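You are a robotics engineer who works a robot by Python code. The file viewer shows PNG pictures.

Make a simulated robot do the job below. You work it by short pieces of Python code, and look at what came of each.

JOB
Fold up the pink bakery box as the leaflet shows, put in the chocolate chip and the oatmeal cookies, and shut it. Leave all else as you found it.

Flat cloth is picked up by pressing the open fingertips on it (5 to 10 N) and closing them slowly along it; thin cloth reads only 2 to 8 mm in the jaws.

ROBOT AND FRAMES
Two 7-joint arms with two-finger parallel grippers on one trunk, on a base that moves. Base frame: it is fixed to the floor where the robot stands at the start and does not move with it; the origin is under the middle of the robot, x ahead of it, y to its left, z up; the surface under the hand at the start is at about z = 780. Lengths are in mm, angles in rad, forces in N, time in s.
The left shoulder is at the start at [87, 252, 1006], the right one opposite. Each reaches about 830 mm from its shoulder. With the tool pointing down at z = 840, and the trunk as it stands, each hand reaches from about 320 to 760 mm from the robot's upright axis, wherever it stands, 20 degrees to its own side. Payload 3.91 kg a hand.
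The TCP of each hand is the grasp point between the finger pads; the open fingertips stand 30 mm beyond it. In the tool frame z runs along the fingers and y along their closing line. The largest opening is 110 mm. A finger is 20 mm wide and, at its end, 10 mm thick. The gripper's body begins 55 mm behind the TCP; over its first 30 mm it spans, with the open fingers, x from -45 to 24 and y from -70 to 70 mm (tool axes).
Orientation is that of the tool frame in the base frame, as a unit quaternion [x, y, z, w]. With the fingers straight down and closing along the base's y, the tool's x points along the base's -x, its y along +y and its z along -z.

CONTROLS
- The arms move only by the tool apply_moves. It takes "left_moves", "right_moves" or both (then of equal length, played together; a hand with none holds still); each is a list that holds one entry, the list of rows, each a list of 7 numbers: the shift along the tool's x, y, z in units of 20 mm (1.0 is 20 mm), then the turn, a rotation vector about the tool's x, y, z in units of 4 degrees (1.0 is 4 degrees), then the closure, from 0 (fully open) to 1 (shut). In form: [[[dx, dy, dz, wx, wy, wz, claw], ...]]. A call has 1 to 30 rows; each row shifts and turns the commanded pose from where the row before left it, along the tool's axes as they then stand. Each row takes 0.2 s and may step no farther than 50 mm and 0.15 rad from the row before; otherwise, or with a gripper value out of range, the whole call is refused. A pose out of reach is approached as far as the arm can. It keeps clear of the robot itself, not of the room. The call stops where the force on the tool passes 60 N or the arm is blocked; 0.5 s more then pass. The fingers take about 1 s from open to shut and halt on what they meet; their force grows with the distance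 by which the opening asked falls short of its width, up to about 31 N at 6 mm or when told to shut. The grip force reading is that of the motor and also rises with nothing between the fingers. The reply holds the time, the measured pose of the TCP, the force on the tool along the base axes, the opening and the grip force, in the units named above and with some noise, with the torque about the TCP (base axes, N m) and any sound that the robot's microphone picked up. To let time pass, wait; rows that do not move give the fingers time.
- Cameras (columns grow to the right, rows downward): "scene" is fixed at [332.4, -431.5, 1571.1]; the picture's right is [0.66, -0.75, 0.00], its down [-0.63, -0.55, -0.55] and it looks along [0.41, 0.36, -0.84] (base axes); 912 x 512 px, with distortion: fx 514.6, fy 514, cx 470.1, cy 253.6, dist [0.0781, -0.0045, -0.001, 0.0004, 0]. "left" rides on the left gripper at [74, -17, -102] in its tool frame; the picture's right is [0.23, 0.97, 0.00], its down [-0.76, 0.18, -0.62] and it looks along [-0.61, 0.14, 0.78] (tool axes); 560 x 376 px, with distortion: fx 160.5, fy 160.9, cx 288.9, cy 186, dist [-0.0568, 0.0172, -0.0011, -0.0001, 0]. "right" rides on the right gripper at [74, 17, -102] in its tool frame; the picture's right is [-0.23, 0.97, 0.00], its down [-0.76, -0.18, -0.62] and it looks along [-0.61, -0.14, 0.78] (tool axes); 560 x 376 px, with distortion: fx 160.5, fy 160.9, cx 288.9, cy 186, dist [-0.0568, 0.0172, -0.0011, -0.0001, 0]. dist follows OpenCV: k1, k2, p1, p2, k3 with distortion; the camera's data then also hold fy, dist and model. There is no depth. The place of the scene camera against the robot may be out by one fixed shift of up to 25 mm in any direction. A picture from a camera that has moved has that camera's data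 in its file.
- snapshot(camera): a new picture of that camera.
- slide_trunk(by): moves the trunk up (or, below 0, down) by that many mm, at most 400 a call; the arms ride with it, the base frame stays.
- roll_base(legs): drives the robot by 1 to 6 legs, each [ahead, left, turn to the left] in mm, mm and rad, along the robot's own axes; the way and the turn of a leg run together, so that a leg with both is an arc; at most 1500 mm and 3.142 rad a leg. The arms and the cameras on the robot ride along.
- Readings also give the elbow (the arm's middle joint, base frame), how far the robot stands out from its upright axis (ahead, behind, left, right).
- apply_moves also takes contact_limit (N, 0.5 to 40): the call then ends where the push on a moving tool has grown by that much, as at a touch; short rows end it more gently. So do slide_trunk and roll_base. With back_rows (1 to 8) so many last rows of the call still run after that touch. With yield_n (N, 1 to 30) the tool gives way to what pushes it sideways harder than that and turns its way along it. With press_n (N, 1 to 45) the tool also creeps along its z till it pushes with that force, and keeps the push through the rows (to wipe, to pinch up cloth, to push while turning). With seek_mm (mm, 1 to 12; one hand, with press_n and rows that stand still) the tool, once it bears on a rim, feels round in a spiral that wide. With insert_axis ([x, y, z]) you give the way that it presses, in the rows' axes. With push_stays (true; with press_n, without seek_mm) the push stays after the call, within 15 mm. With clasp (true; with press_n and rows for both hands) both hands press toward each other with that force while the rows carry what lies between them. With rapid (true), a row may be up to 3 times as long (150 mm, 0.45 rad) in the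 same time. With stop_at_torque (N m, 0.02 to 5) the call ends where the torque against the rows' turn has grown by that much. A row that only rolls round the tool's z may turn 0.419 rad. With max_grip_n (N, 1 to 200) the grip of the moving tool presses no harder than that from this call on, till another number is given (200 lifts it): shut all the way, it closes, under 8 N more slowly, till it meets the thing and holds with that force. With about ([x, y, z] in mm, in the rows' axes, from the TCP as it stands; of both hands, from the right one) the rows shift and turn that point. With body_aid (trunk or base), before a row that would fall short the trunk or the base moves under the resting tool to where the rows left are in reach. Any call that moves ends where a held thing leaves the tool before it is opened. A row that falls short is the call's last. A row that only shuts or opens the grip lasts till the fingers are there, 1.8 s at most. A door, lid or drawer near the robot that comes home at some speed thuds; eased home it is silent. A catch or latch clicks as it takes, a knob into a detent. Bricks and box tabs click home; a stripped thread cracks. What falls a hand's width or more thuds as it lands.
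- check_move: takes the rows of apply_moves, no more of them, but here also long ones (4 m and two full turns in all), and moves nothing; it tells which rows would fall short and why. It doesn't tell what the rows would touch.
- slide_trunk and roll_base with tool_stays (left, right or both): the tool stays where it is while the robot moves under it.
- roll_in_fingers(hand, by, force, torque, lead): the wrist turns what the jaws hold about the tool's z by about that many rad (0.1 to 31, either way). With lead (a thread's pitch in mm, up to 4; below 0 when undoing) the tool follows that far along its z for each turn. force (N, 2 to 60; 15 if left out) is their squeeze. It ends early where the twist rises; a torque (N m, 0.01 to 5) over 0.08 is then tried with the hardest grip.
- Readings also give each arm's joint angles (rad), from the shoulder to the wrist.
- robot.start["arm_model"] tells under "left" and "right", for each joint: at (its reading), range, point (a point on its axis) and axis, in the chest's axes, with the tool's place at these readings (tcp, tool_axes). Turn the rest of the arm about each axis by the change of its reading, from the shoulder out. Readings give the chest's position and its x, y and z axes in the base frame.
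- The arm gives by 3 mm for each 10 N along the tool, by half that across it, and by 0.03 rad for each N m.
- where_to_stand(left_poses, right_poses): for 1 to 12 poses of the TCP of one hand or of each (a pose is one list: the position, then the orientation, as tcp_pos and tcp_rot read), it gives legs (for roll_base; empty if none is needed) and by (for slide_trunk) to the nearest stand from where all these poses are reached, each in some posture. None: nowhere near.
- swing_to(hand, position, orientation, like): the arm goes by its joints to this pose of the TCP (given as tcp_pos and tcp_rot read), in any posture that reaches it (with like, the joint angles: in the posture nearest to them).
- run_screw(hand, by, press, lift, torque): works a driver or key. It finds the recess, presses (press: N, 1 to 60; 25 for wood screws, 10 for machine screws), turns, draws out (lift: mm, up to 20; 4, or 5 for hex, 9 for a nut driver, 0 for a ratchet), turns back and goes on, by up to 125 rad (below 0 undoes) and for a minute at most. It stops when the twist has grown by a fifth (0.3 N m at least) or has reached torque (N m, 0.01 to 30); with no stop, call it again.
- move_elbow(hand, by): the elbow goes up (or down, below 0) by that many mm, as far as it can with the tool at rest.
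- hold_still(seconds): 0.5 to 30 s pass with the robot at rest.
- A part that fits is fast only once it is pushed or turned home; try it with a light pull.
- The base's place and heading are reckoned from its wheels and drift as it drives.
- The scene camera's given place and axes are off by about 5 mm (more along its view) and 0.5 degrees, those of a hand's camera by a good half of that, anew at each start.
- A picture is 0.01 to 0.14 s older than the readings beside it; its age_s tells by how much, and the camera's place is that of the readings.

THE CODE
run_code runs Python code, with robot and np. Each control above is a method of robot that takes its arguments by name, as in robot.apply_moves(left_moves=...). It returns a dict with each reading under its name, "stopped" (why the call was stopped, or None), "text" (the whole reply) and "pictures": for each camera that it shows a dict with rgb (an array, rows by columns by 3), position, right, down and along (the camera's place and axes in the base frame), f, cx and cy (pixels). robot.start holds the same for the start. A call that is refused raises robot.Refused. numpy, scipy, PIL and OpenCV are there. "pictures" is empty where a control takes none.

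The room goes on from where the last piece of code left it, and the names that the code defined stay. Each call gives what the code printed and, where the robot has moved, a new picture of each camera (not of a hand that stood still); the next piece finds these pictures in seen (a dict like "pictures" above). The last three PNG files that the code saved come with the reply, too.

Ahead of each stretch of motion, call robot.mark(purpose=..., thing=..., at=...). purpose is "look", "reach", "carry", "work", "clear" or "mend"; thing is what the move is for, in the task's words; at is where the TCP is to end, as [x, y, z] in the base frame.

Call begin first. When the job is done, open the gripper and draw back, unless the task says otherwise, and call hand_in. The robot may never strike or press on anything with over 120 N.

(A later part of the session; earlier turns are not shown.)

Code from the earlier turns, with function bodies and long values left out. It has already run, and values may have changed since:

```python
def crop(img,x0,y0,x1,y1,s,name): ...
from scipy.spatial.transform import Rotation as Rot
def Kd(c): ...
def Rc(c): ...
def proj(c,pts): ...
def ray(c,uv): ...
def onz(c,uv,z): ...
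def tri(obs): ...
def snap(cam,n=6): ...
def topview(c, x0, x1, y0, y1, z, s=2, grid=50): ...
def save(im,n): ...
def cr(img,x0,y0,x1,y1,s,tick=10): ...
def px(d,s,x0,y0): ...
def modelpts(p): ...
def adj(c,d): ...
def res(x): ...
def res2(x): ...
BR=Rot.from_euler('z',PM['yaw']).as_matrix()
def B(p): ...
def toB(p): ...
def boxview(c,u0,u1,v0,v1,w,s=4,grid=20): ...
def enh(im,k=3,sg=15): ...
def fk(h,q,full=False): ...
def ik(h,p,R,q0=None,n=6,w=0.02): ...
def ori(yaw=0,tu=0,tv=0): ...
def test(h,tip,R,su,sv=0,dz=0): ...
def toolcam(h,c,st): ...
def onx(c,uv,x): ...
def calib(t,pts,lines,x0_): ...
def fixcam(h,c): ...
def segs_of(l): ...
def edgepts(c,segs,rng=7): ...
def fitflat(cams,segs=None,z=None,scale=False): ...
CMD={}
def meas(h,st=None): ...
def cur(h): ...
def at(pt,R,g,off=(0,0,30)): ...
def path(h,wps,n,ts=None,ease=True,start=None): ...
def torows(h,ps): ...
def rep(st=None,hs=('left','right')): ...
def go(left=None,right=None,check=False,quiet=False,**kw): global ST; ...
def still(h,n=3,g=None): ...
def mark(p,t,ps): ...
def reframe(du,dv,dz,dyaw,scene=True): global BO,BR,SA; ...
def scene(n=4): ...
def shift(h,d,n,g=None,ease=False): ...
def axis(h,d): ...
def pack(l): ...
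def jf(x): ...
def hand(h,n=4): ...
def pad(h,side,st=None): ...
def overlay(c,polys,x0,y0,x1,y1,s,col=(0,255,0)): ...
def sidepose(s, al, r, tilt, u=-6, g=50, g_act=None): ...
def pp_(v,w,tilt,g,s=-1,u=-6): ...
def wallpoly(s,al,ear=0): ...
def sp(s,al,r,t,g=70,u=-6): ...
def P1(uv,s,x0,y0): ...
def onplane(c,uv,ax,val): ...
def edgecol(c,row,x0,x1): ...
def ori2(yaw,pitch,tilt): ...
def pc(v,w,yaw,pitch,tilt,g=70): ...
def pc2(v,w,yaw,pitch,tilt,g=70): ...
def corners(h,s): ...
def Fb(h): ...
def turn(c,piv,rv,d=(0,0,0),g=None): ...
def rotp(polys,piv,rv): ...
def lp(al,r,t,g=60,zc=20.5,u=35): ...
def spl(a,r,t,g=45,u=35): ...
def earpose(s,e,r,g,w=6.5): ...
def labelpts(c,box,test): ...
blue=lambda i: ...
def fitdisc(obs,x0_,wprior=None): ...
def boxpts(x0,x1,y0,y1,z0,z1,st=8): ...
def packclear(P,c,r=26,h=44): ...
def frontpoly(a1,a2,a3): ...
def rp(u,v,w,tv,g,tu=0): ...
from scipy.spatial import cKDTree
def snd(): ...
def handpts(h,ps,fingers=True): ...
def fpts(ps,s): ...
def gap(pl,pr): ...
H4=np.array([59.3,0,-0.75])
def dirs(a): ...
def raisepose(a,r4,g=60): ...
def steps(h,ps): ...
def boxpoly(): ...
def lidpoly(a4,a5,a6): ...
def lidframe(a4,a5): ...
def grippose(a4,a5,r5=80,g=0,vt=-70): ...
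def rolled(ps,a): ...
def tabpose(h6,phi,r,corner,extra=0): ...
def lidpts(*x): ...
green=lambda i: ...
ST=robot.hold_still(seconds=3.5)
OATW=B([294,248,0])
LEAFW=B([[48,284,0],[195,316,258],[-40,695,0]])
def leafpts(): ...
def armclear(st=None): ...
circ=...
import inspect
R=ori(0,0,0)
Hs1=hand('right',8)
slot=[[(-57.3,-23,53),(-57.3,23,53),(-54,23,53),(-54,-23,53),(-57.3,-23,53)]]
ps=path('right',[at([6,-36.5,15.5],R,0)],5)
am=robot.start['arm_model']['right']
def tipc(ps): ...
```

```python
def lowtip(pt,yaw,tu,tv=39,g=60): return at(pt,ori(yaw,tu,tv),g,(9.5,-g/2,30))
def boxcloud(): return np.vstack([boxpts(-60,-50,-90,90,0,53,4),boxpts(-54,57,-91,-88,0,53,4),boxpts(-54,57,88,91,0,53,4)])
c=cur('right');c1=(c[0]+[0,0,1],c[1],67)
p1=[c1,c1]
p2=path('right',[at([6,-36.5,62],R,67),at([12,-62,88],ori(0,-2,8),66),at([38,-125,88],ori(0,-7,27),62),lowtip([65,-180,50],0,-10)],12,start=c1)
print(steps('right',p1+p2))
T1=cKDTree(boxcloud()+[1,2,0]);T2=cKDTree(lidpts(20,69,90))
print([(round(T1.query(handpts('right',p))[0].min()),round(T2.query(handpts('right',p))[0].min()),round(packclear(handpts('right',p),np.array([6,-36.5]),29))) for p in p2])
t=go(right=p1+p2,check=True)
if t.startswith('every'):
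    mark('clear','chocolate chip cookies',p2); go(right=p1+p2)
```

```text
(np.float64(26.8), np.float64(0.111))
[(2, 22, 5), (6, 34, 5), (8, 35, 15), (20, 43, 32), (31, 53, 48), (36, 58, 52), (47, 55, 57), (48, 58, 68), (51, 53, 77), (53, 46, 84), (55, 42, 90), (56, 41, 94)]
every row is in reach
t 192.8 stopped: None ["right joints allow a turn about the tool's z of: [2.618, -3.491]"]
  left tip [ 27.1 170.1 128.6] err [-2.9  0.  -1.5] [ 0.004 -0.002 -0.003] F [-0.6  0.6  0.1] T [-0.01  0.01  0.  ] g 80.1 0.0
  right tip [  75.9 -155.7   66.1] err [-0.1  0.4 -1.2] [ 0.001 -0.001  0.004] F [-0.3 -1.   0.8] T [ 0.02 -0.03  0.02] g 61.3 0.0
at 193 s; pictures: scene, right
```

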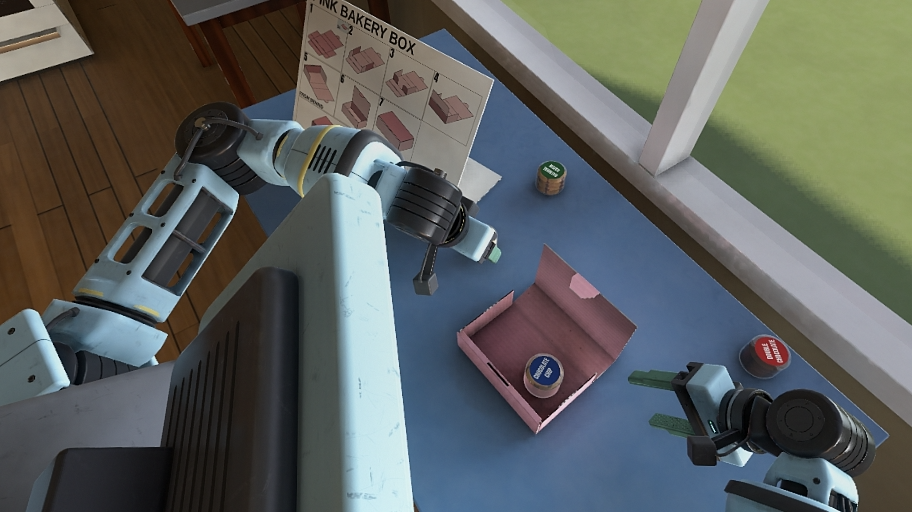

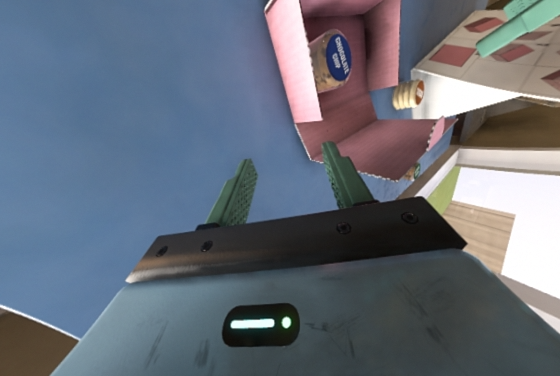

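```python
S=scene(8); save(cr(S['rgb'],520,150,590,210,12),'o.png')
oc=toB(OATW); RG=ori2(28,32,0)
def oatpose(oc,yaw,pitch,g,w=36,back=7.5):
    hd=np.array([np.cos(np.radians(yaw)),np.sin(np.radians(yaw)),0]);return (np.array([oc[0],oc[1],w])-back*hd,ori2(yaw,pitch,0),g)
pg=oatpose(oc,28,32,84)
def q7(p): return [float(x) for x in np.r_[B(p[0]),Rot.from_matrix(BR@p[1]).as_quat()]]
print(robot.where_to_stand(left_poses=[q7(pg)])['text'])
go(left=[pg],check=True)
C=np.array(ST['chest position']);A=np.array(ST['chest axes']).T
print('elbow',toB(np.array(ST['left_elbow'])),'clear',armclear(),toB(LEAFW).round(0))
TL=cKDTree(leafpts())
def armpts(q,du):
    P=toB(C+fk('left',q,True)[2]@A.T)+[du,0,0];return P,np.vstack([np.linspace(P[1],P[3],20),np.linspace(P[3],P[5],20)])
for du in (0,40,55,70,85):
    P,L=armpts(ST['left_joint angles'],du); a=TL.query(L)[0].min()
    q,e,mg=ik('left',A.T@(B(pg[0]-[du,0,0])-C),A.T@BR@pg[1],ST['left_joint angles']);P,L=armpts(q,du)
    print(du,'ride clr',round(a),'hand',round(TL.query(handpts('left',cur('left'))+[du,0,0])[0].min()),'pick',q.round(2),round(e,1),round(mg,2),'clr',round(TL.query(L)[0].min()),P[3].round(0),P[5].round(0))
print(TL.query(handpts('left',pg))[0].min())
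```

```text
legs: [[225.0, 75.0, 0.0]]
by: 0.0
left hand would fall short: row 1 (row 1: the arm is stretched; short by 37.0 mm and 0.017 rad; no clear posture reaches the last pose from here; it does with the base 100.0 mm ahead and 0.0 to the left; with body_aid the robot looks for a place from which the rows are in reach)
elbow [-192.61298747  413.86186556  281.08545962] clear 296.7363610751735 [[ 48. 284.   0.]
 [195. 316. 258.]
 [-40. 695.   0.]]
0 ride clr 297 hand 115 pick [ 2.1  -0.   -1.13  0.19  0.75 -1.05  0.74] 25.5 0.15 clr 104 [-142.  224.  206.] [166. 202. 191.]
40 ride clr 264 hand 93 pick [ 2.08  0.13 -1.27  0.48  0.85 -1.23  0.87] 0.0 0.45 clr 97 [-102.  267.  195.] [198. 197. 197.]
55 ride clr 252 hand 87 pick [ 2.07  0.24 -1.34  0.71  0.88 -1.29  0.99] 0.0 0.64 clr 87 [-92. 302. 190.] [198. 197. 197.]
70 ride clr 240 hand 83 pick [ 2.08  0.31 -1.39  0.87  0.91 -1.32  1.07] 0.0 0.69 clr 80 [-82. 327. 191.] [198. 197. 197.]
85 ride clr 227 hand 80 pick [ 2.09  0.37 -1.44  1.    0.94 -1.34  1.14] 0.0 0.66 clr 73 [-72. 346. 193.] [198. 197. 197.]
61.56451501962274
at 193 s; pictures: scene, o.png
```

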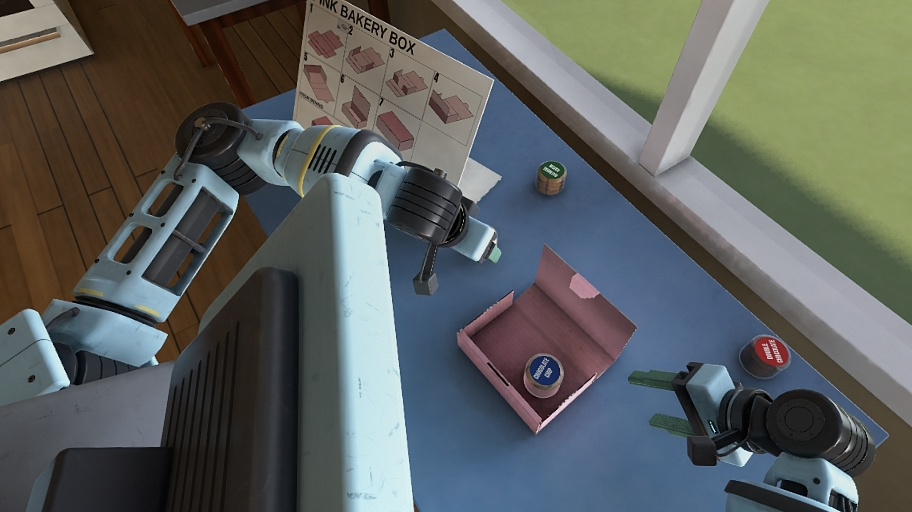

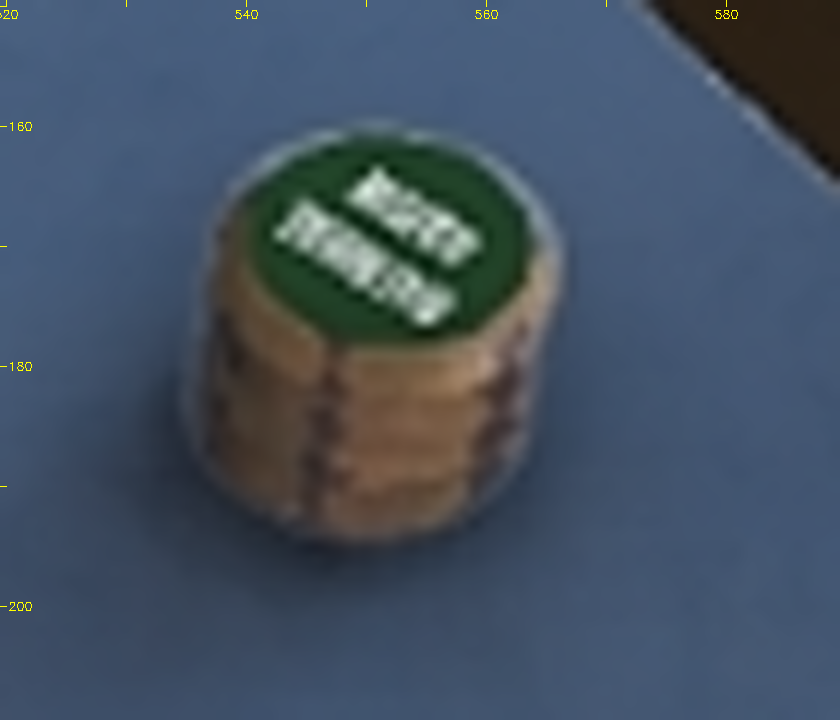

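```python
pg=oatpose(oc,34,32,84)
mark('reach','oatmeal cookies',[pg])
old={h:(meas(h),CMD[h]) for h in ('left','right')}
ST=robot.roll_base(legs=[[65,0,0]]);print(ST['text'])
for h in ('left','right'): CMD[h]=meas(h)
rep()
```

```text
clock: 194.3
left_tcp_pos: [734.1, -139.0, 938.0]
left_tcp_rot: [-0.069, 0.971, 0.015, 0.226]
left_force: [-0.2, -0.7, -0.8]
left_ft_torque: [0.0, -0.03, 0.0]
left_gripper_width: 80.1
left_grasp_force: 0.2
left_joint angles: [2.379, 0.611, -1.494, 1.836, 1.311, -1.679, 1.491]
left_elbow: [571.6, 144.5, 1059.8]
right_tcp_pos: [738.4, -485.7, 871.3]
right_tcp_rot: [0.08, 0.936, 0.339, -0.055]
right_force: [-1.0, -0.2, 1.2]
right_ft_torque: [0.0, -0.01, 0.01]
right_gripper_width: 61.3
right_grasp_force: 0.0
right_joint angles: [2.002, 0.552, -1.134, 1.079, 1.946, -1.593, 0.553]
right_elbow: [449.5, -671.6, 959.6]
trunk travel left (down, up): [-263.0, 251.0]
robot x, y, heading: [143.4, -211.7, -0.161]
stands out: [720.0, 320.0, 482.0, 480.0]
chest position: [208.6, -221.9, 1015.2]
chest axes: [[0.8035, -0.1314, -0.5807], [0.1614, 0.9869, 0.0], [0.5731, -0.0937, 0.8141]]
t 194.3 stopped: None []
  left tip [ 92.  171.5 129.4] err [0. 0. 0.] [0. 0. 0.] F [-0.1 -0.7 -0.8] T [ 0.01 -0.03  0.  ] g 80.1 0.2
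  right tip [ 139.2 -154.5   66.7] err [0. 0. 0.] [0. 0. 0.] F [-0.9 -0.4  1.2] T [ 0.   -0.01  0.01] g 61.3 0.0
at 194 s; pictures: scene, right, left
```

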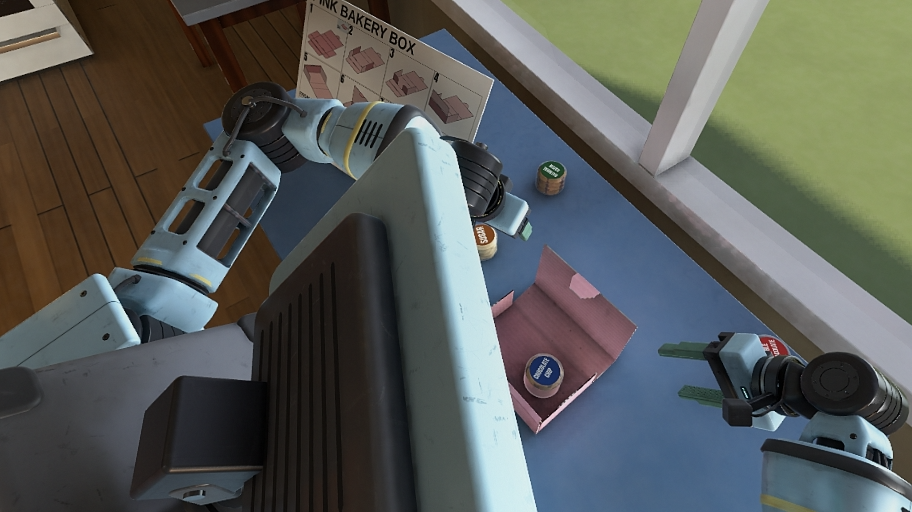

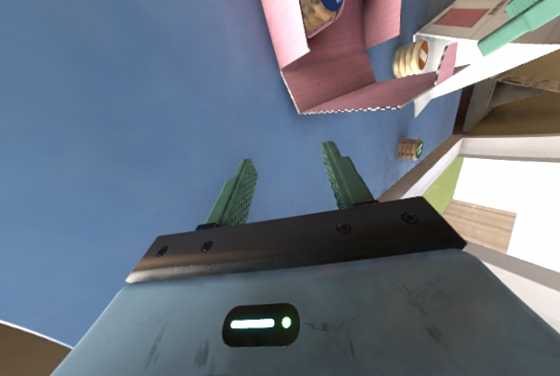

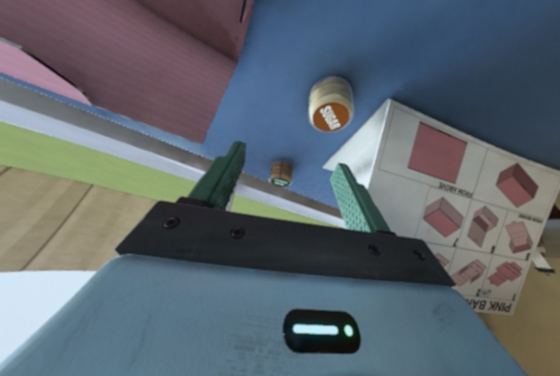

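```python
Hl0=hand('left',6);Hr0=hand('right',6)
save(overlay(Hl0,boxpoly()+lidpoly(20,69,90)+circ(oc,28,43)+[list(toB(LEAFW)[[1,0,2]])],0,0,560,376,2),'o.png')
save(overlay(Hr0,boxpoly()+lidpoly(20,69,90)+circ(oc,28,43),240,0,500,180,4),'o2.png')
print('stand corner',onplane(Hl0,np.array([[325,166.]]),2,0))
pre=(pg[0]-pg[1][:,2]*58,pg[1],86)
c=cur('left')
mid=((c[0]+pre[0])/2+[8,4,14],ori2(25,29,0),83)
ps=path('left',[mid,pre],10)
C=np.array(ST['chest position']);A=np.array(ST['chest axes']).T
q=ST['left_joint angles']
for p in ps+[pg]:
    q,e,mg=ik('left',A.T@(B(p[0])-C),A.T@BR@p[1],q);P,L=armpts(q,0);H=handpts('left',p)
    print(p[0].round(0),'lid',round(T2.query(H-[1,2,0])[0].min()),'leaf',round(TL.query(H)[0].min()),'arm',round(TL.query(L)[0].min()),'sugar',round(packclear(H,np.array([90,217]),29)),round(e,1))
go(left=ps+[pg],check=True)
```

```text
stand corner [[227.81488597 326.19887076   0.        ]]
[ 90. 171. 156.] lid 30 leaf 77 arm 243 sugar 80 0.0
[106. 177. 154.] lid 32 leaf 68 arm 231 sugar 78 0.0
[127. 184. 150.] lid 45 leaf 61 arm 215 sugar 74 0.0
[151. 192. 143.] lid 56 leaf 55 arm 197 sugar 72 0.0
[176. 200. 136.] lid 56 leaf 40 arm 178 sugar 77 0.0
[200. 208. 126.] lid 32 leaf 37 arm 160 sugar 88 0.0
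[222. 215. 114.] lid 20 leaf 40 arm 144 sugar 100 0.0
[240. 220. 102.] lid 26 leaf 44 arm 131 sugar 94 0.0
[254. 224.  92.] lid 33 leaf 47 arm 123 sugar 88 0.0
[262. 227.  85.] lid 36 leaf 50 arm 118 sugar 86 0.0
[288. 244.  36.] lid 65 leaf 69 arm 91 sugar 69 0.0
every row is in reach
at 194 s; pictures: scene, o.png, o2.png
```

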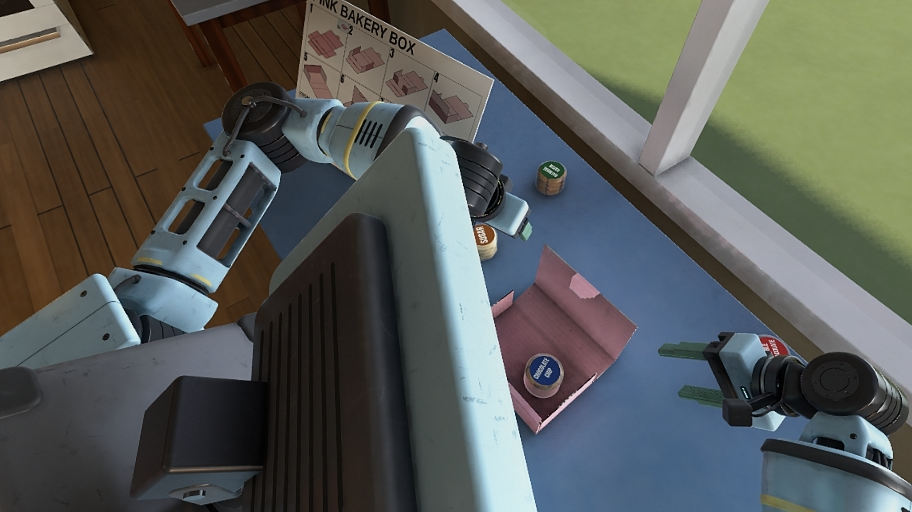

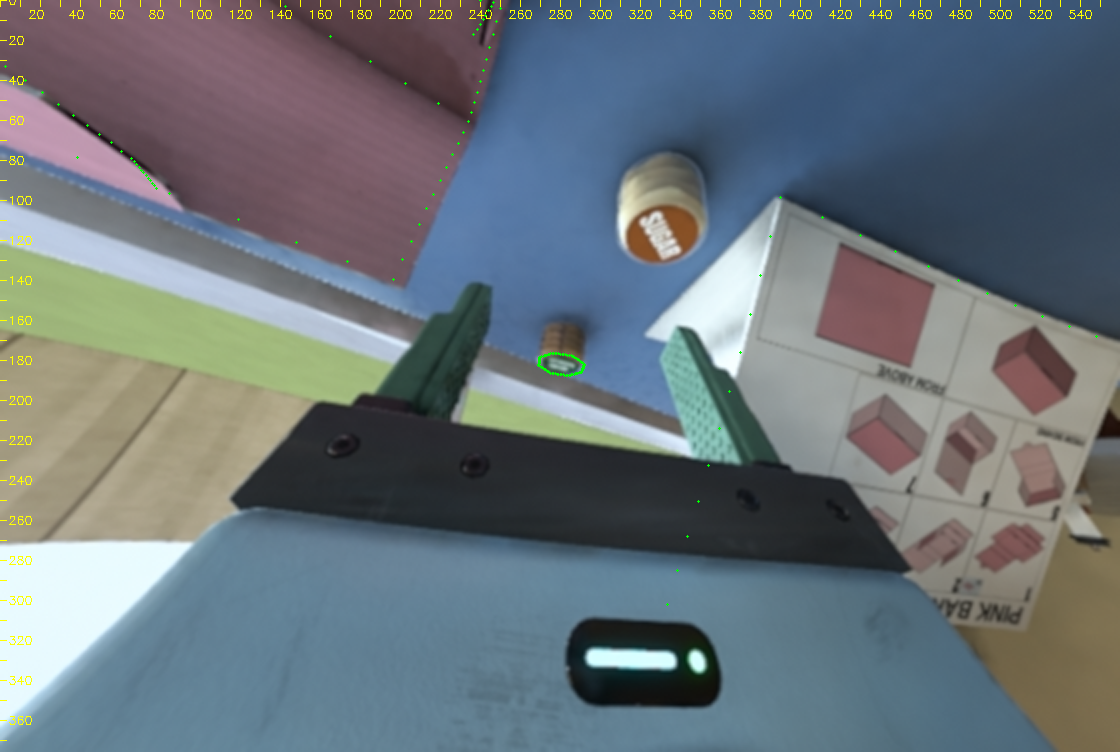

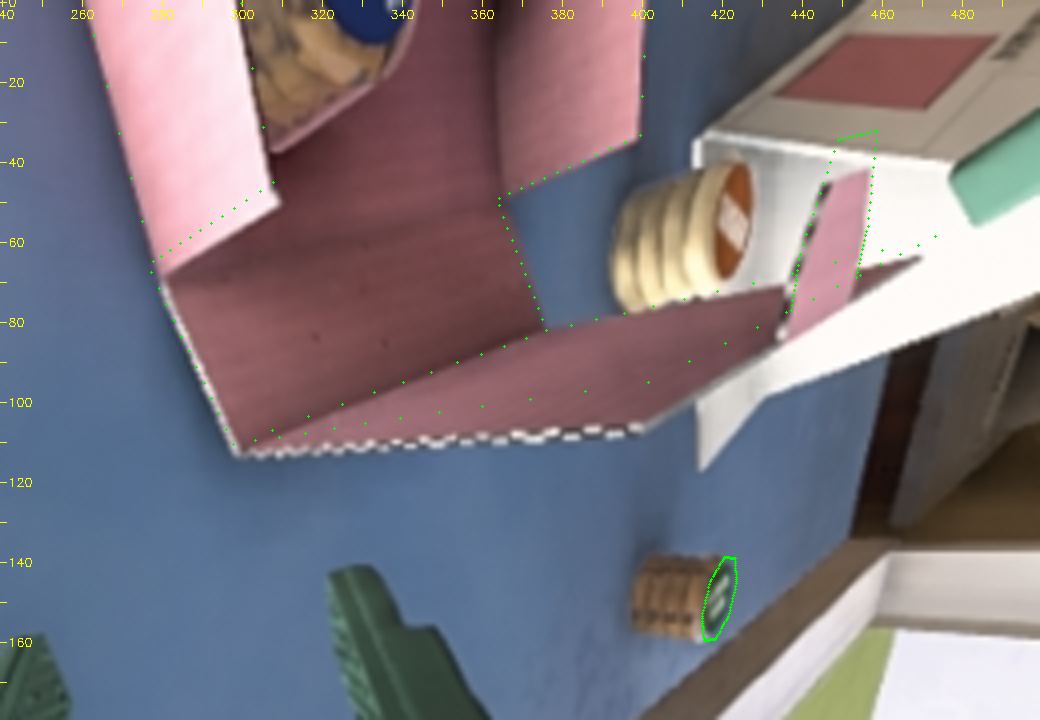

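```python
pg=oatpose(oc,31,32,86)
pre=(pg[0]-pg[1][:,2]*55,pg[1],86)
mid=((c[0]+pre[0])/2+[10,2,16],ori2(23,29,0),83)
ps=path('left',[mid,pre],10)
T2=cKDTree(lidpts(19,66,88)+[1,2,0])
print([(round(T2.query(handpts('left',p))[0].min()),round(TL.query(handpts('left',p))[0].min())) for p in ps])
mark('reach','oatmeal cookies',[pg]);go(left=ps)
print(armclear())
Hl1=hand('left',6)
uv=proj(Hl1,B(np.array([[oc[0],oc[1],43]])))[0].astype(int)
k=labelpts(Hl1,(uv[0]-28,uv[1]-30,uv[0]+28,uv[1]+30),green)
x=fitdisc([(Hl1,k)],[oc[0],oc[1],43,21],(43,0.01))
save(overlay(Hl1,circ(x,28,43)+circ(x,28,-1.5),200,70,380,230,5),'o.png')
```

```text
[(33, 77), (32, 69), (42, 63), (55, 55), (63, 41), (41, 38), (24, 39), (24, 42), (27, 44), (29, 47)]
t 196.8 stopped: None ["left joints allow a turn about the tool's z of: [4.189, -1.92]"]
  left tip [275.8 234.7  57. ] err [-0.5 -2.7 -0.3] [ 0.005 -0.    -0.003] F [-0.2 -0.5  0. ] T [0.03 0.01 0.01] g 85.8 0.0
  right tip [ 139.7 -154.5   66.6] err [ 0.5 -0.  -0.1] [0. 0. 0.] F [0.4 0.5 0.8] T [-0.    0.01 -0.01] g 61.3 0.0
115.16345260547479
[293.7 247.   43.   20.7] 0.68 [23]
at 197 s; pictures: scene, left, o.png
```

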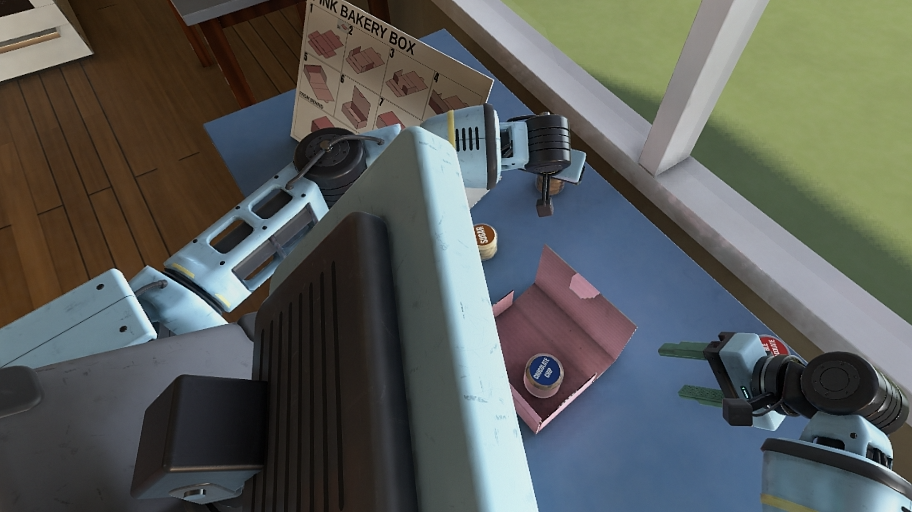

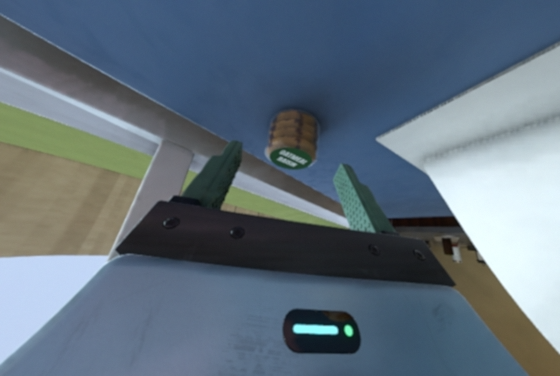

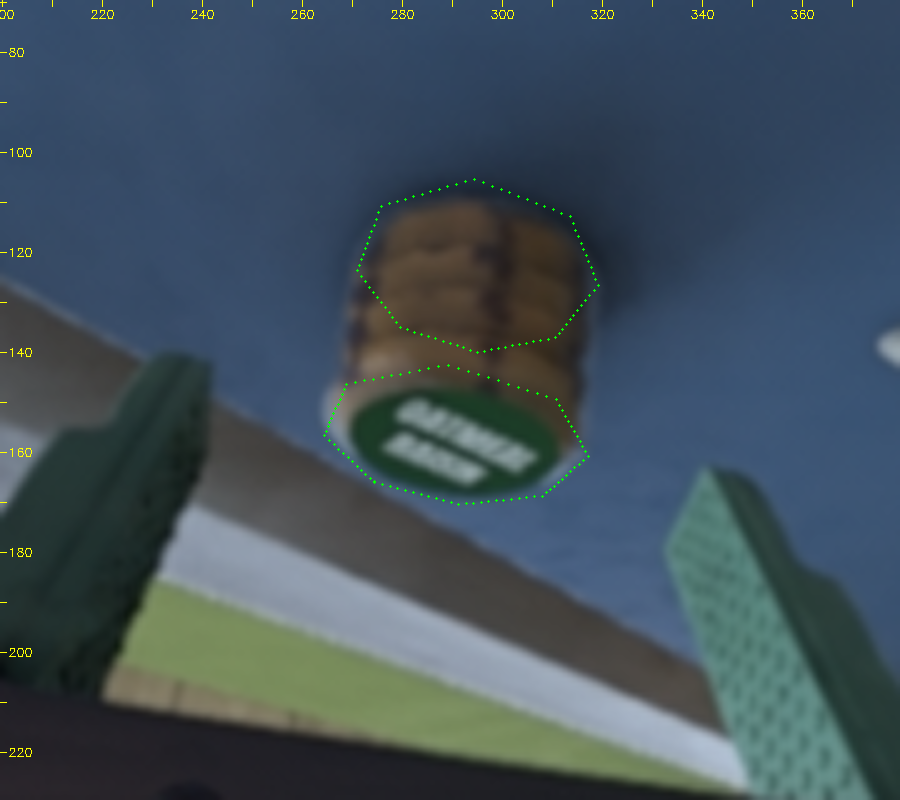

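```python
pg=oatpose([294,249],31,32,84,w=38)
ps=path('left',[pg],4)+[(pg[0],pg[1],0)]*2
go(left=ps,max_grip_n=12);print(armclear())
GP=meas('left');print(toB(GP[0]))
```

```text
t 200.2 stopped: None ["left joints allow a turn about the tool's z of: [4.189, -1.92]"]
  left tip [300.3 252.8  11.8] err [-1.  -0.6 -0.8] [ 0.002 -0.004 -0.002] F [ 0.4  0.4 -0.3] T [-0.02 -0.   -0.01] g 57.0 11.8
  right tip [ 139.8 -154.1   66.6] err [ 0.6  0.4 -0.1] [-0.     0.002  0.001] F [-0.8  1.2  0.2] T [ 0.04  0.03 -0.01] g 61.3 0.1
88.88080994842241
[286.61428119 244.57209926  37.18545962]
at 200 s; pictures: scene, left
```

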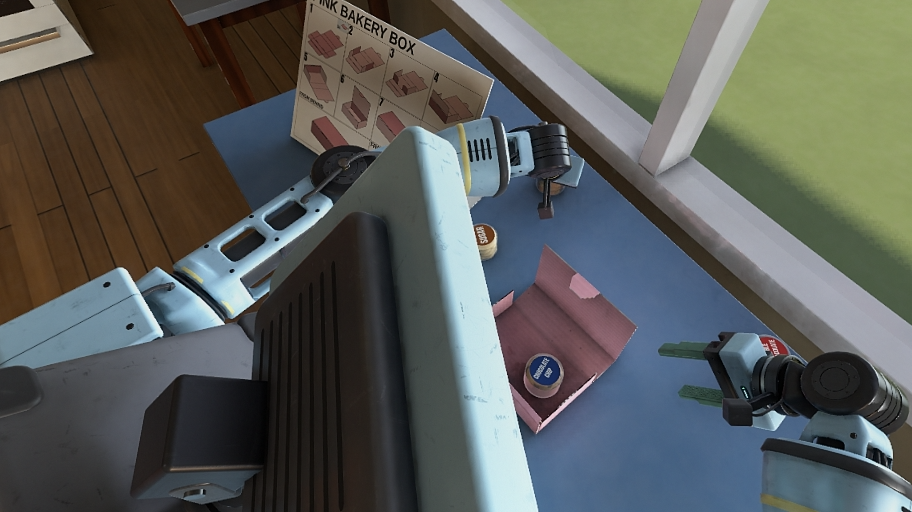

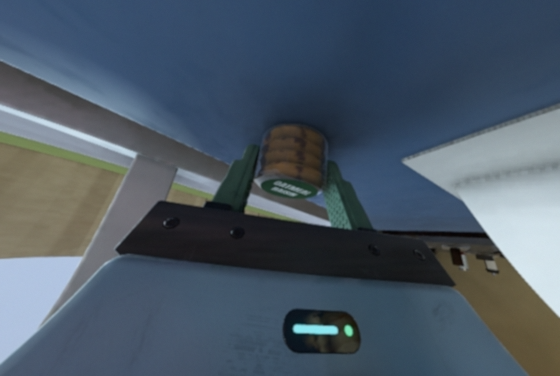

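```python
def packcloud(p):
    hd=p[1][:,2].copy();hd[2]=0;hd/=np.linalg.norm(hd);c_=p[0]+7.5*hd
    return np.array([[c_[0]+29*np.cos(a),c_[1]+29*np.sin(a),c_[2]+z] for a in np.linspace(0,6.28,24) for z in np.linspace(-39,6,6)])
wp=[(np.array([272,233,78.]),ori2(31,32,0),0),(np.array([215,210,128.]),ori2(24,32,0),0),(np.array([115,176,136.]),ori2(14,32,0),0),(np.array([25,135,126.]),ori2(6,32,0),0),(np.array([-13,62,112.]),ori2(1,32,0),0),oatpose([-11,40],0,32,0,w=98)]
ps=path('left',wp,17)
print(steps('left',ps))
q=ST['left_joint angles'];C=np.array(ST['chest position']);A=np.array(ST['chest axes']).T
ok=True
for p in ps:
    H=np.vstack([handpts('left',(p[0],p[1],57)),packcloud(p)])
    q,e,mg=ik('left',A.T@(B(p[0])-C),A.T@BR@p[1],q);P,L=armpts(q,0)
    r=[round(T2.query(H)[0].min()),round(TL.query(H)[0].min()),round(TL.query(L)[0].min()),round(packclear(H,np.array([90,217]),29)),round(T1.query(H)[0].min())]
    print(p[0].round(0),r,round(mg,2)); ok&=min(r[:2])>=18 and r[4]>=8
t=go(left=ps+[oatpose([-11,40],0,32,0,w=39)],check=True)
if ok and t.startswith('every'):
    mark('carry','oatmeal cookies',[oatpose([-11,40],0,32,0,w=39)]);go(left=ps)
```

```text
(np.float64(37.1), np.float64(0.058))
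[285. 242.  49.] [53, 61, 92, 65, 120] 0.66
[279. 238.  64.] [45, 56, 99, 70, 122] 0.63
[270. 232.  81.] [36, 50, 109, 78, 122] 0.6
[255. 225. 101.] [32, 43, 121, 89, 118] 0.57
[233. 217. 120.] [28, 41, 139, 99, 113] 0.54
[207. 207. 129.] [41, 40, 158, 81, 106] 0.52
[176. 197. 133.] [53, 43, 179, 62, 102] 0.5
[142. 186. 135.] [41, 60, 203, 53, 104] 0.48
[108. 173. 136.] [38, 82, 226, 53, 83] 0.47
[ 73. 161. 133.] [38, 95, 248, 50, 60] 0.45
[ 42. 147. 129.] [52, 114, 267, 51, 45] 0.44
[ 20. 130. 125.] [69, 135, 272, 64, 34] 0.37
[  5. 106. 121.] [77, 161, 270, 86, 29] 0.35
[ -6.  82. 117.] [85, 185, 268, 106, 25] 0.34
[-13.  63. 112.] [83, 203, 266, 121, 20] 0.35
[-17.  49. 105.] [83, 215, 263, 131, 17] 0.36
[-19.  40.  98.] [85, 222, 260, 137, 11] 0.37
every row is in reach
t 204.1 stopped: None ["left joints allow a turn about the tool's z of: [4.887, -1.396]"]
  left tip [-2.6 39.9 71. ] err [-0.  -0.  -1.6] [-0.002 -0.001 -0.   ] F [-0.7 -1.2 -1.3] T [-0.01  0.04  0.03] g 57.0 11.9
  right tip [ 139.8 -154.    66.4] err [ 0.6  0.5 -0.3] [-0.     0.002  0.001] F [ 0.3 -0.1 -0.6] T [ 0.   -0.01 -0.01] g 61.3 0.0
at 204 s; pictures: scene, left
```

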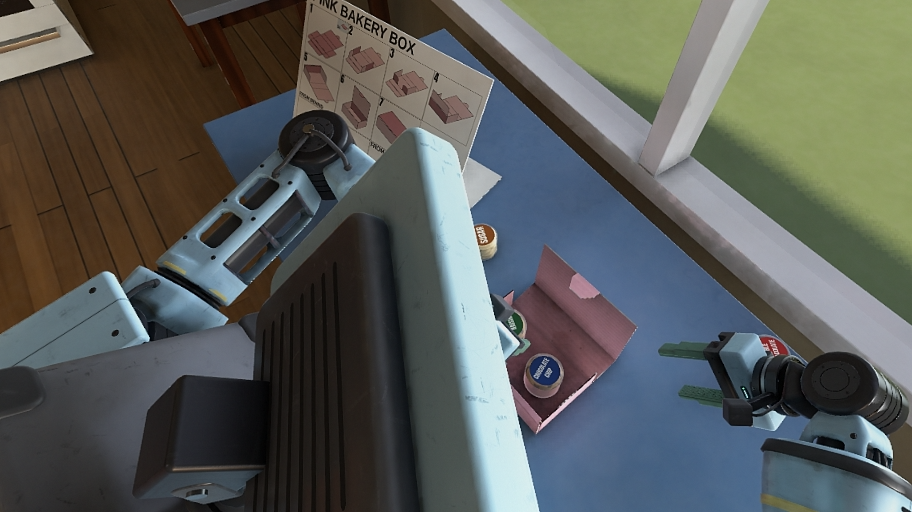

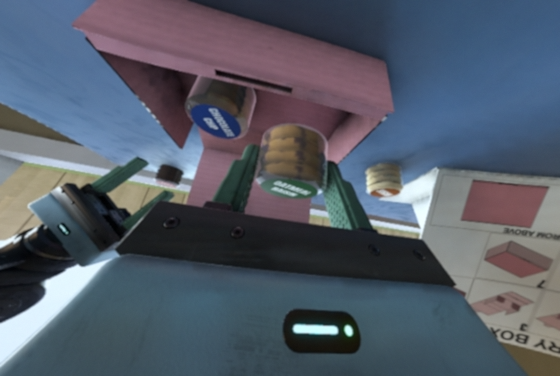

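```python
Hl2=hand('left',8)
save(overlay(Hl2,boxpoly()+slot+circ([6,-35.5],28.5,44.5)+circ([-11,40],28.5,102.5),60,0,420,220,3),'o.png')
# slot and rim corners as seen by the right hand before the roll
print(onplane(Hs1,np.array([[286.6,74.2],[287.2,78.6],[346.3,57.6],[346.3,62.0],[207.3,95.5],[449,21.5]]),2,53).round(1))
save(overlay(Hl2,slot,200,50,310,110,10),'o2.png')
```

```text
[[-55.5 -20.8  53. ]
 [-52.5 -21.1  53. ]
 [-56.   25.5  53. ]
 [-53.3  25.4  53. ]
 [-56.4 -89.7  53. ]
 [-60.1  93.9  53. ]]
at 204 s; pictures: o.png, o2.png
```

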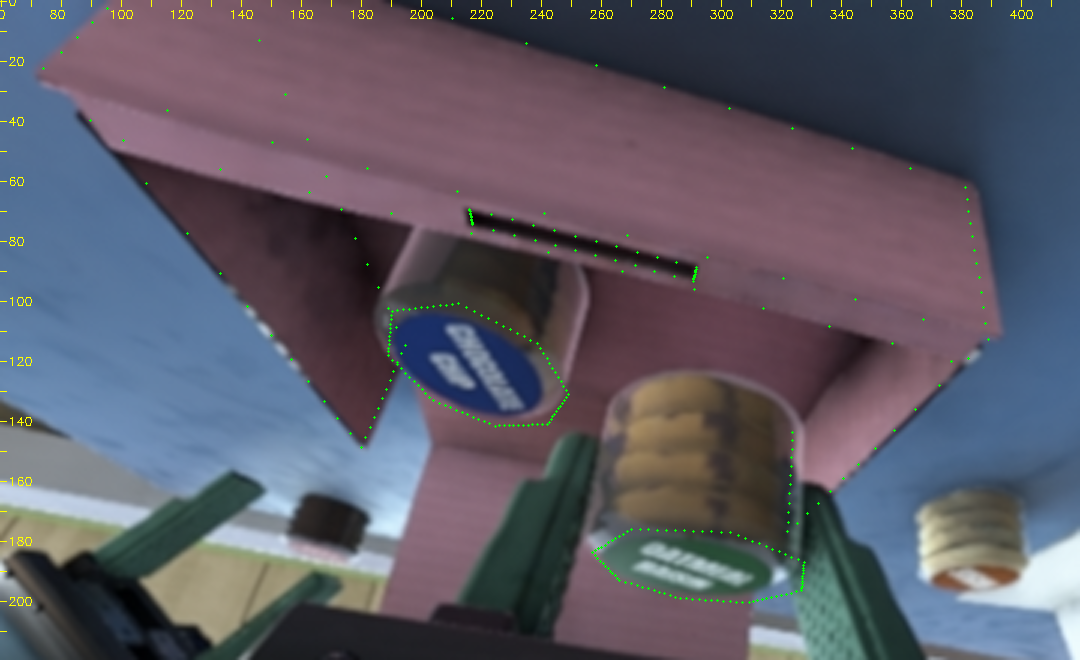

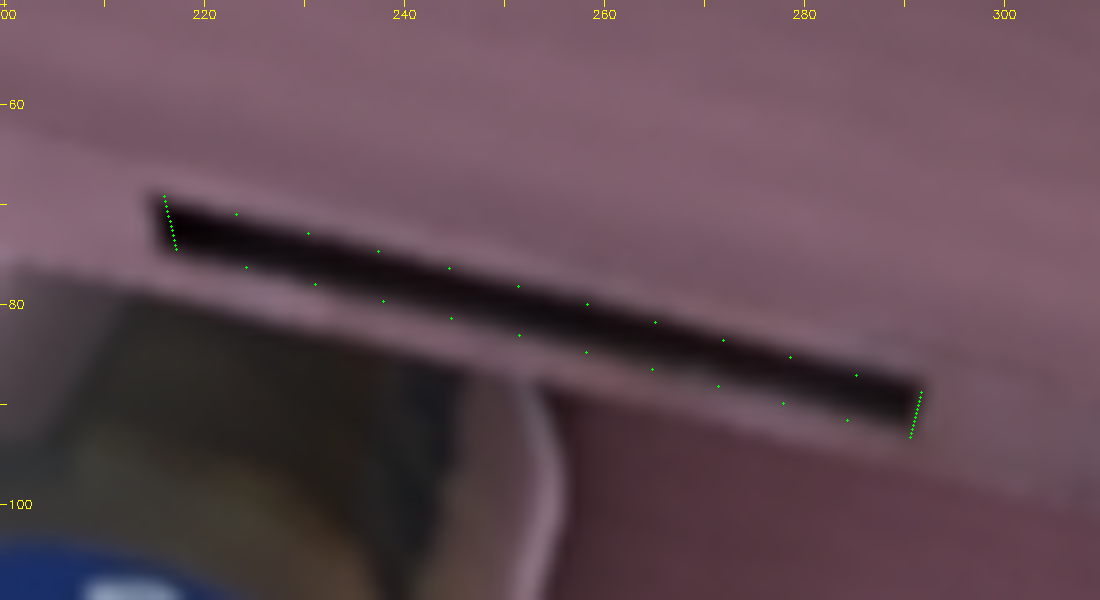

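```python
ps=path('left',[oatpose([-10,38,],0,32,0,w=82),oatpose([-10,37.7],0,32,0,w=39.8)],5)
go(left=ps)
Hl3=hand('left',6)
# brace pose candidates
def brace(u,v,w,pitch,g=100,yaw=0): return at([u,v,w],ori2(yaw,pitch,0),g,(-9.5,0,30))
C=np.array(ST['chest position']);A=np.array(ST['chest axes']).T
for pitch in (10,15,20):
  for v in (-10,-25):
    pb=brace(-61.5,v,30,pitch);print(pitch,v,end=' ');go(left=[(cur('left')[0]+[0,0,55],cur('left')[1],64),(pb[0]+[-5,0,40],pb[1],100),pb],check=True)
```

```text
t 205.4 stopped: None ["left joints allow a turn about the tool's z of: [5.061, -1.571]"]
  left tip [-0.9 35.8 13.6] err [ 0.6 -1.9 -0.8] [-0.002 -0.001 -0.   ] F [-0.7 -0.3 -0.3] T [-0.06 -0.04 -0.03] g 57.0 12.3
  right tip [ 139.8 -154.1   66.4] err [ 0.6  0.4 -0.3] [-0.     0.002  0.001] F [-0.1 -0.1  0. ] T [ 0.02 -0.01 -0.01] g 61.3 0.1
10 -10 every row is in reach
10 -25 every row is in reach
15 -10 every row is in reach
15 -25 every row is in reach
20 -10 every row is in reach
20 -25 every row is in reach
at 205 s; pictures: scene, left
```

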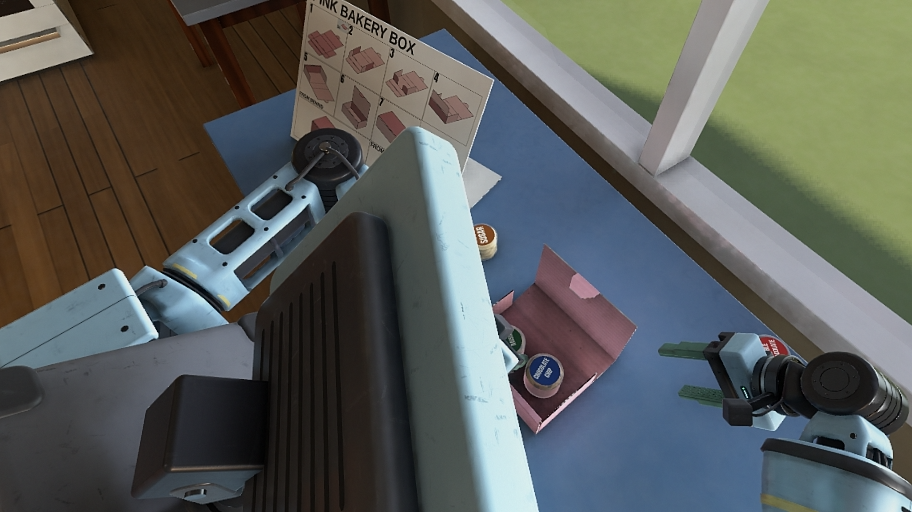

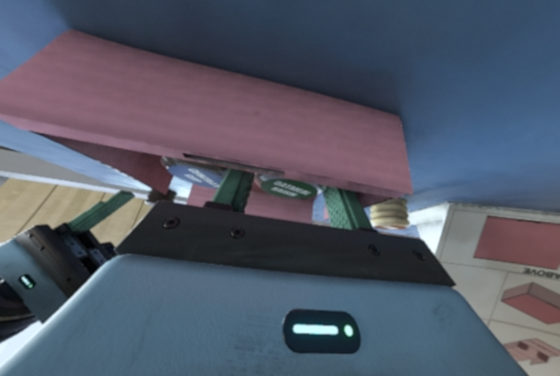

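```python
Hr1=hand('right',8)
save(cr(Hr1['rgb'],250,0,480,140,5),'o.png')
for vv in (-91,-89): print(onplane(Hr0,np.array([[299,113.2],[400.5,106.8],[280,70],[309.5,50.5]]),1,vv).round(1))
def h5pt(a4): return H4+54.2*dirs(a4)[0]
def pushpose(a4,du=0,below=None,v=-55):
    s=np.clip((a4-20)/(80-20),0,1);yaw=48*s;tu=-10*(1-s)
    below=8 if below is None else below
    c_=h5pt(a4)+[0.9+du,0,0]
    return lowtip([c_[0]+below*np.tan(np.radians(tu)),v,c_[2]-below],yaw,tu)
pb=brace(-62,-12,30,13,100)
HB=handpts('left',pb)
for a in (20,25,30,40,50,60,70,80,87):
    p=pushpose(a);Tl=cKDTree(lidpts(a,66,88))
    up=np.array([v for k,v in tipc(p).items() if k.startswith('up')]);o,F=lidframe(a,66)
    print(a,'body-lid',Tl.query(handpts('right',p,False))[0].min().round(),'upper finger',((up-o)@F[:,2]).round(0),'left-lid',Tl.query(HB)[0].min().round(),'gap',gap([pb],[p]),'low',handpts('right',p)[:,2].min().round(1),handpts('right',p,False)[:,2].min().round(1))
p=pushpose(90,below=25);print(gap([pb],[p]),tipc(p),T1.query(handpts('right',p,False))[0].min())
go(right=[pushpose(a) for a in (20,40,60,80)]+[p],left=[(cur('left')[0]+[0,0,55],cur('left')[1],64)]+[pb]*4,check=True)
```

```text
[[113.4 -91.   18.8]
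 [119.7 -91.  131.4]
 [ 62.9 -91.    3.1]
 [ 61.6 -91.   54.7]]
[[113.7 -89.   16.3]
 [120.1 -89.  130.6]
 [ 62.5 -89.    0.3]
 [ 61.1 -89.   52.7]]
20 body-lid 2.0 upper finger [ -1.  -1. -20.] left-lid 126.0 gap [87] low 0.4 40.9
25 body-lid 1.0 upper finger [  1.   1. -18.] left-lid 118.0 gap [81] low 5.8 48.2
30 body-lid 2.0 upper finger [  3.   3. -16.] left-lid 106.0 gap [74] low 11.1 55.5
40 body-lid 7.0 upper finger [  5.   6. -13.] left-lid 83.0 gap [60] low 19.7 65.3
50 body-lid 12.0 upper finger [ 8.  9. -9.] left-lid 63.0 gap [53] low 26.6 71.6
60 body-lid 18.0 upper finger [ 9. 10. -7.] left-lid 43.0 gap [52] low 32.4 77.5
70 body-lid 25.0 upper finger [10. 11. -5.] left-lid 25.0 gap [49] low 37.0 82.7
80 body-lid 32.0 upper finger [10. 11. -4.] left-lid 19.0 gap [37] low 40.2 87.1
87 body-lid 43.0 upper finger [ 5.  4. -9.] left-lid 17.0 gap [31] low 40.9 87.8
[24] {'lo_pad_f': array([ 60.2, -55. ,  28.4]), 'lo_out_f': array([ 67.6, -60.2,  24.2]), 'up_pad_f': array([ 15.6, -23.8,  53.7]), 'up_out_f': array([  8.2, -18.6,  57.9]), 'up_pad_r': array([ 28.3, -12.8,  62.6])} 44.53533004011935
every row is in reach
at 205 s; pictures: scene, o.png
```

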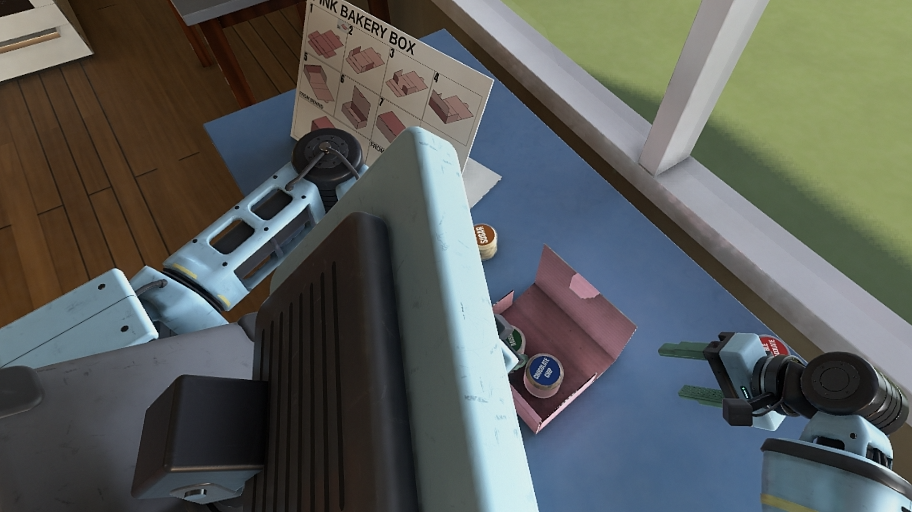

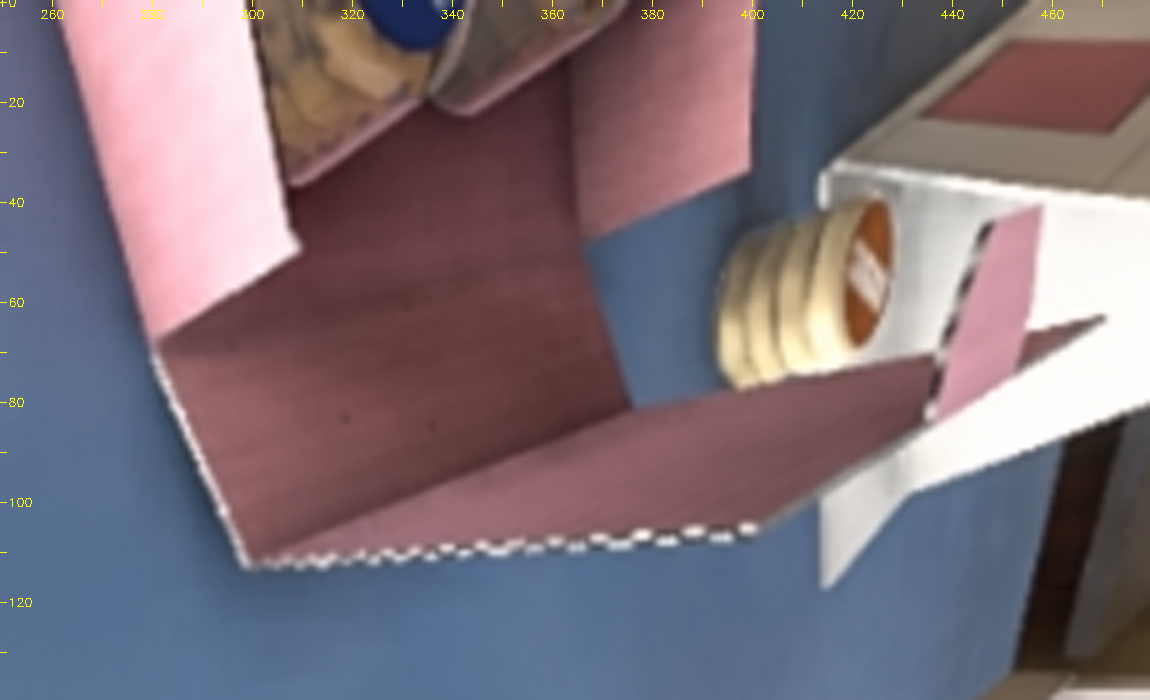

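```python
DU=2.5
def leadpose(s,back=0,r=42):
    a4=19+36*s;a5=68+22*s;o,F=lidframe(a4,a5)
    pt=o+F@[r,-3,-0.75-back]+[DU,0,0]
    return at(pt,ori(21+13*s,-25*(1-s),39),60,(9.5,39.5,30)),a4,a5
for s in np.linspace(0,1,6):
    p,a4,a5=leadpose(s);tc=tipc(p)
    print(round(a4),round(a5),'lower tip rel corner',(tc['lo_pad_f']-h5pt(a4)-[DU+.9,0,0]).round(1),'body-lid',cKDTree(lidpts(a4,a5,88)+[DU,1,0]).query(handpts('right',p,False))[0].min().round(),'low',handpts('right',p)[:,2].min().round(1),'red',packclear(handpts('right',p),np.array([285,-230]),29).round(),np.array(lidpoly(a4,a5,88)[2][2]).round(0))
go(right=[leadpose(0,8)[0]]+[leadpose(s)[0] for s in np.linspace(0,1,6)],check=True)
p=leadpose(0,8)[0];print(ik('right',A.T@(B(p[0])-C),A.T@BR@p[1],ST['right_joint angles']))
```

```text
19 68 lower tip rel corner [ 15.6 -50.2  -7.3] body-lid 14.0 low -0.4 red 70.0 [ 89.  12. 133.]
26 72 lower tip rel corner [ 12.6 -49.5  -6.4] body-lid 20.0 low 9.0 red 86.0 [ 64.  12. 133.]
33 77 lower tip rel corner [  9.7 -48.9  -6.5] body-lid 24.0 low 16.0 red 104.0 [ 39.  12. 127.]
41 81 lower tip rel corner [  7.1 -48.5  -7.4] body-lid 28.0 low 20.8 red 121.0 [ 17.  12. 118.]
48 86 lower tip rel corner [  5.2 -48.1  -9.2] body-lid 31.0 low 24.3 red 137.0 [ -3.  12. 104.]
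55 90 lower tip rel corner [  4.  -47.8 -11.5] body-lid 36.0 low 26.7 red 152.0 [-20.  12.  87.]
every row is in reach
(array([ 2.06691156,  0.03819701, -1.25924282,  0.3891555 ,  2.03625938, -1.73265505,  0.0462628 ]), np.float64(0.10619636669013019), np.float64(0.27447494973917785))
at 205 s; pictures: scene
```

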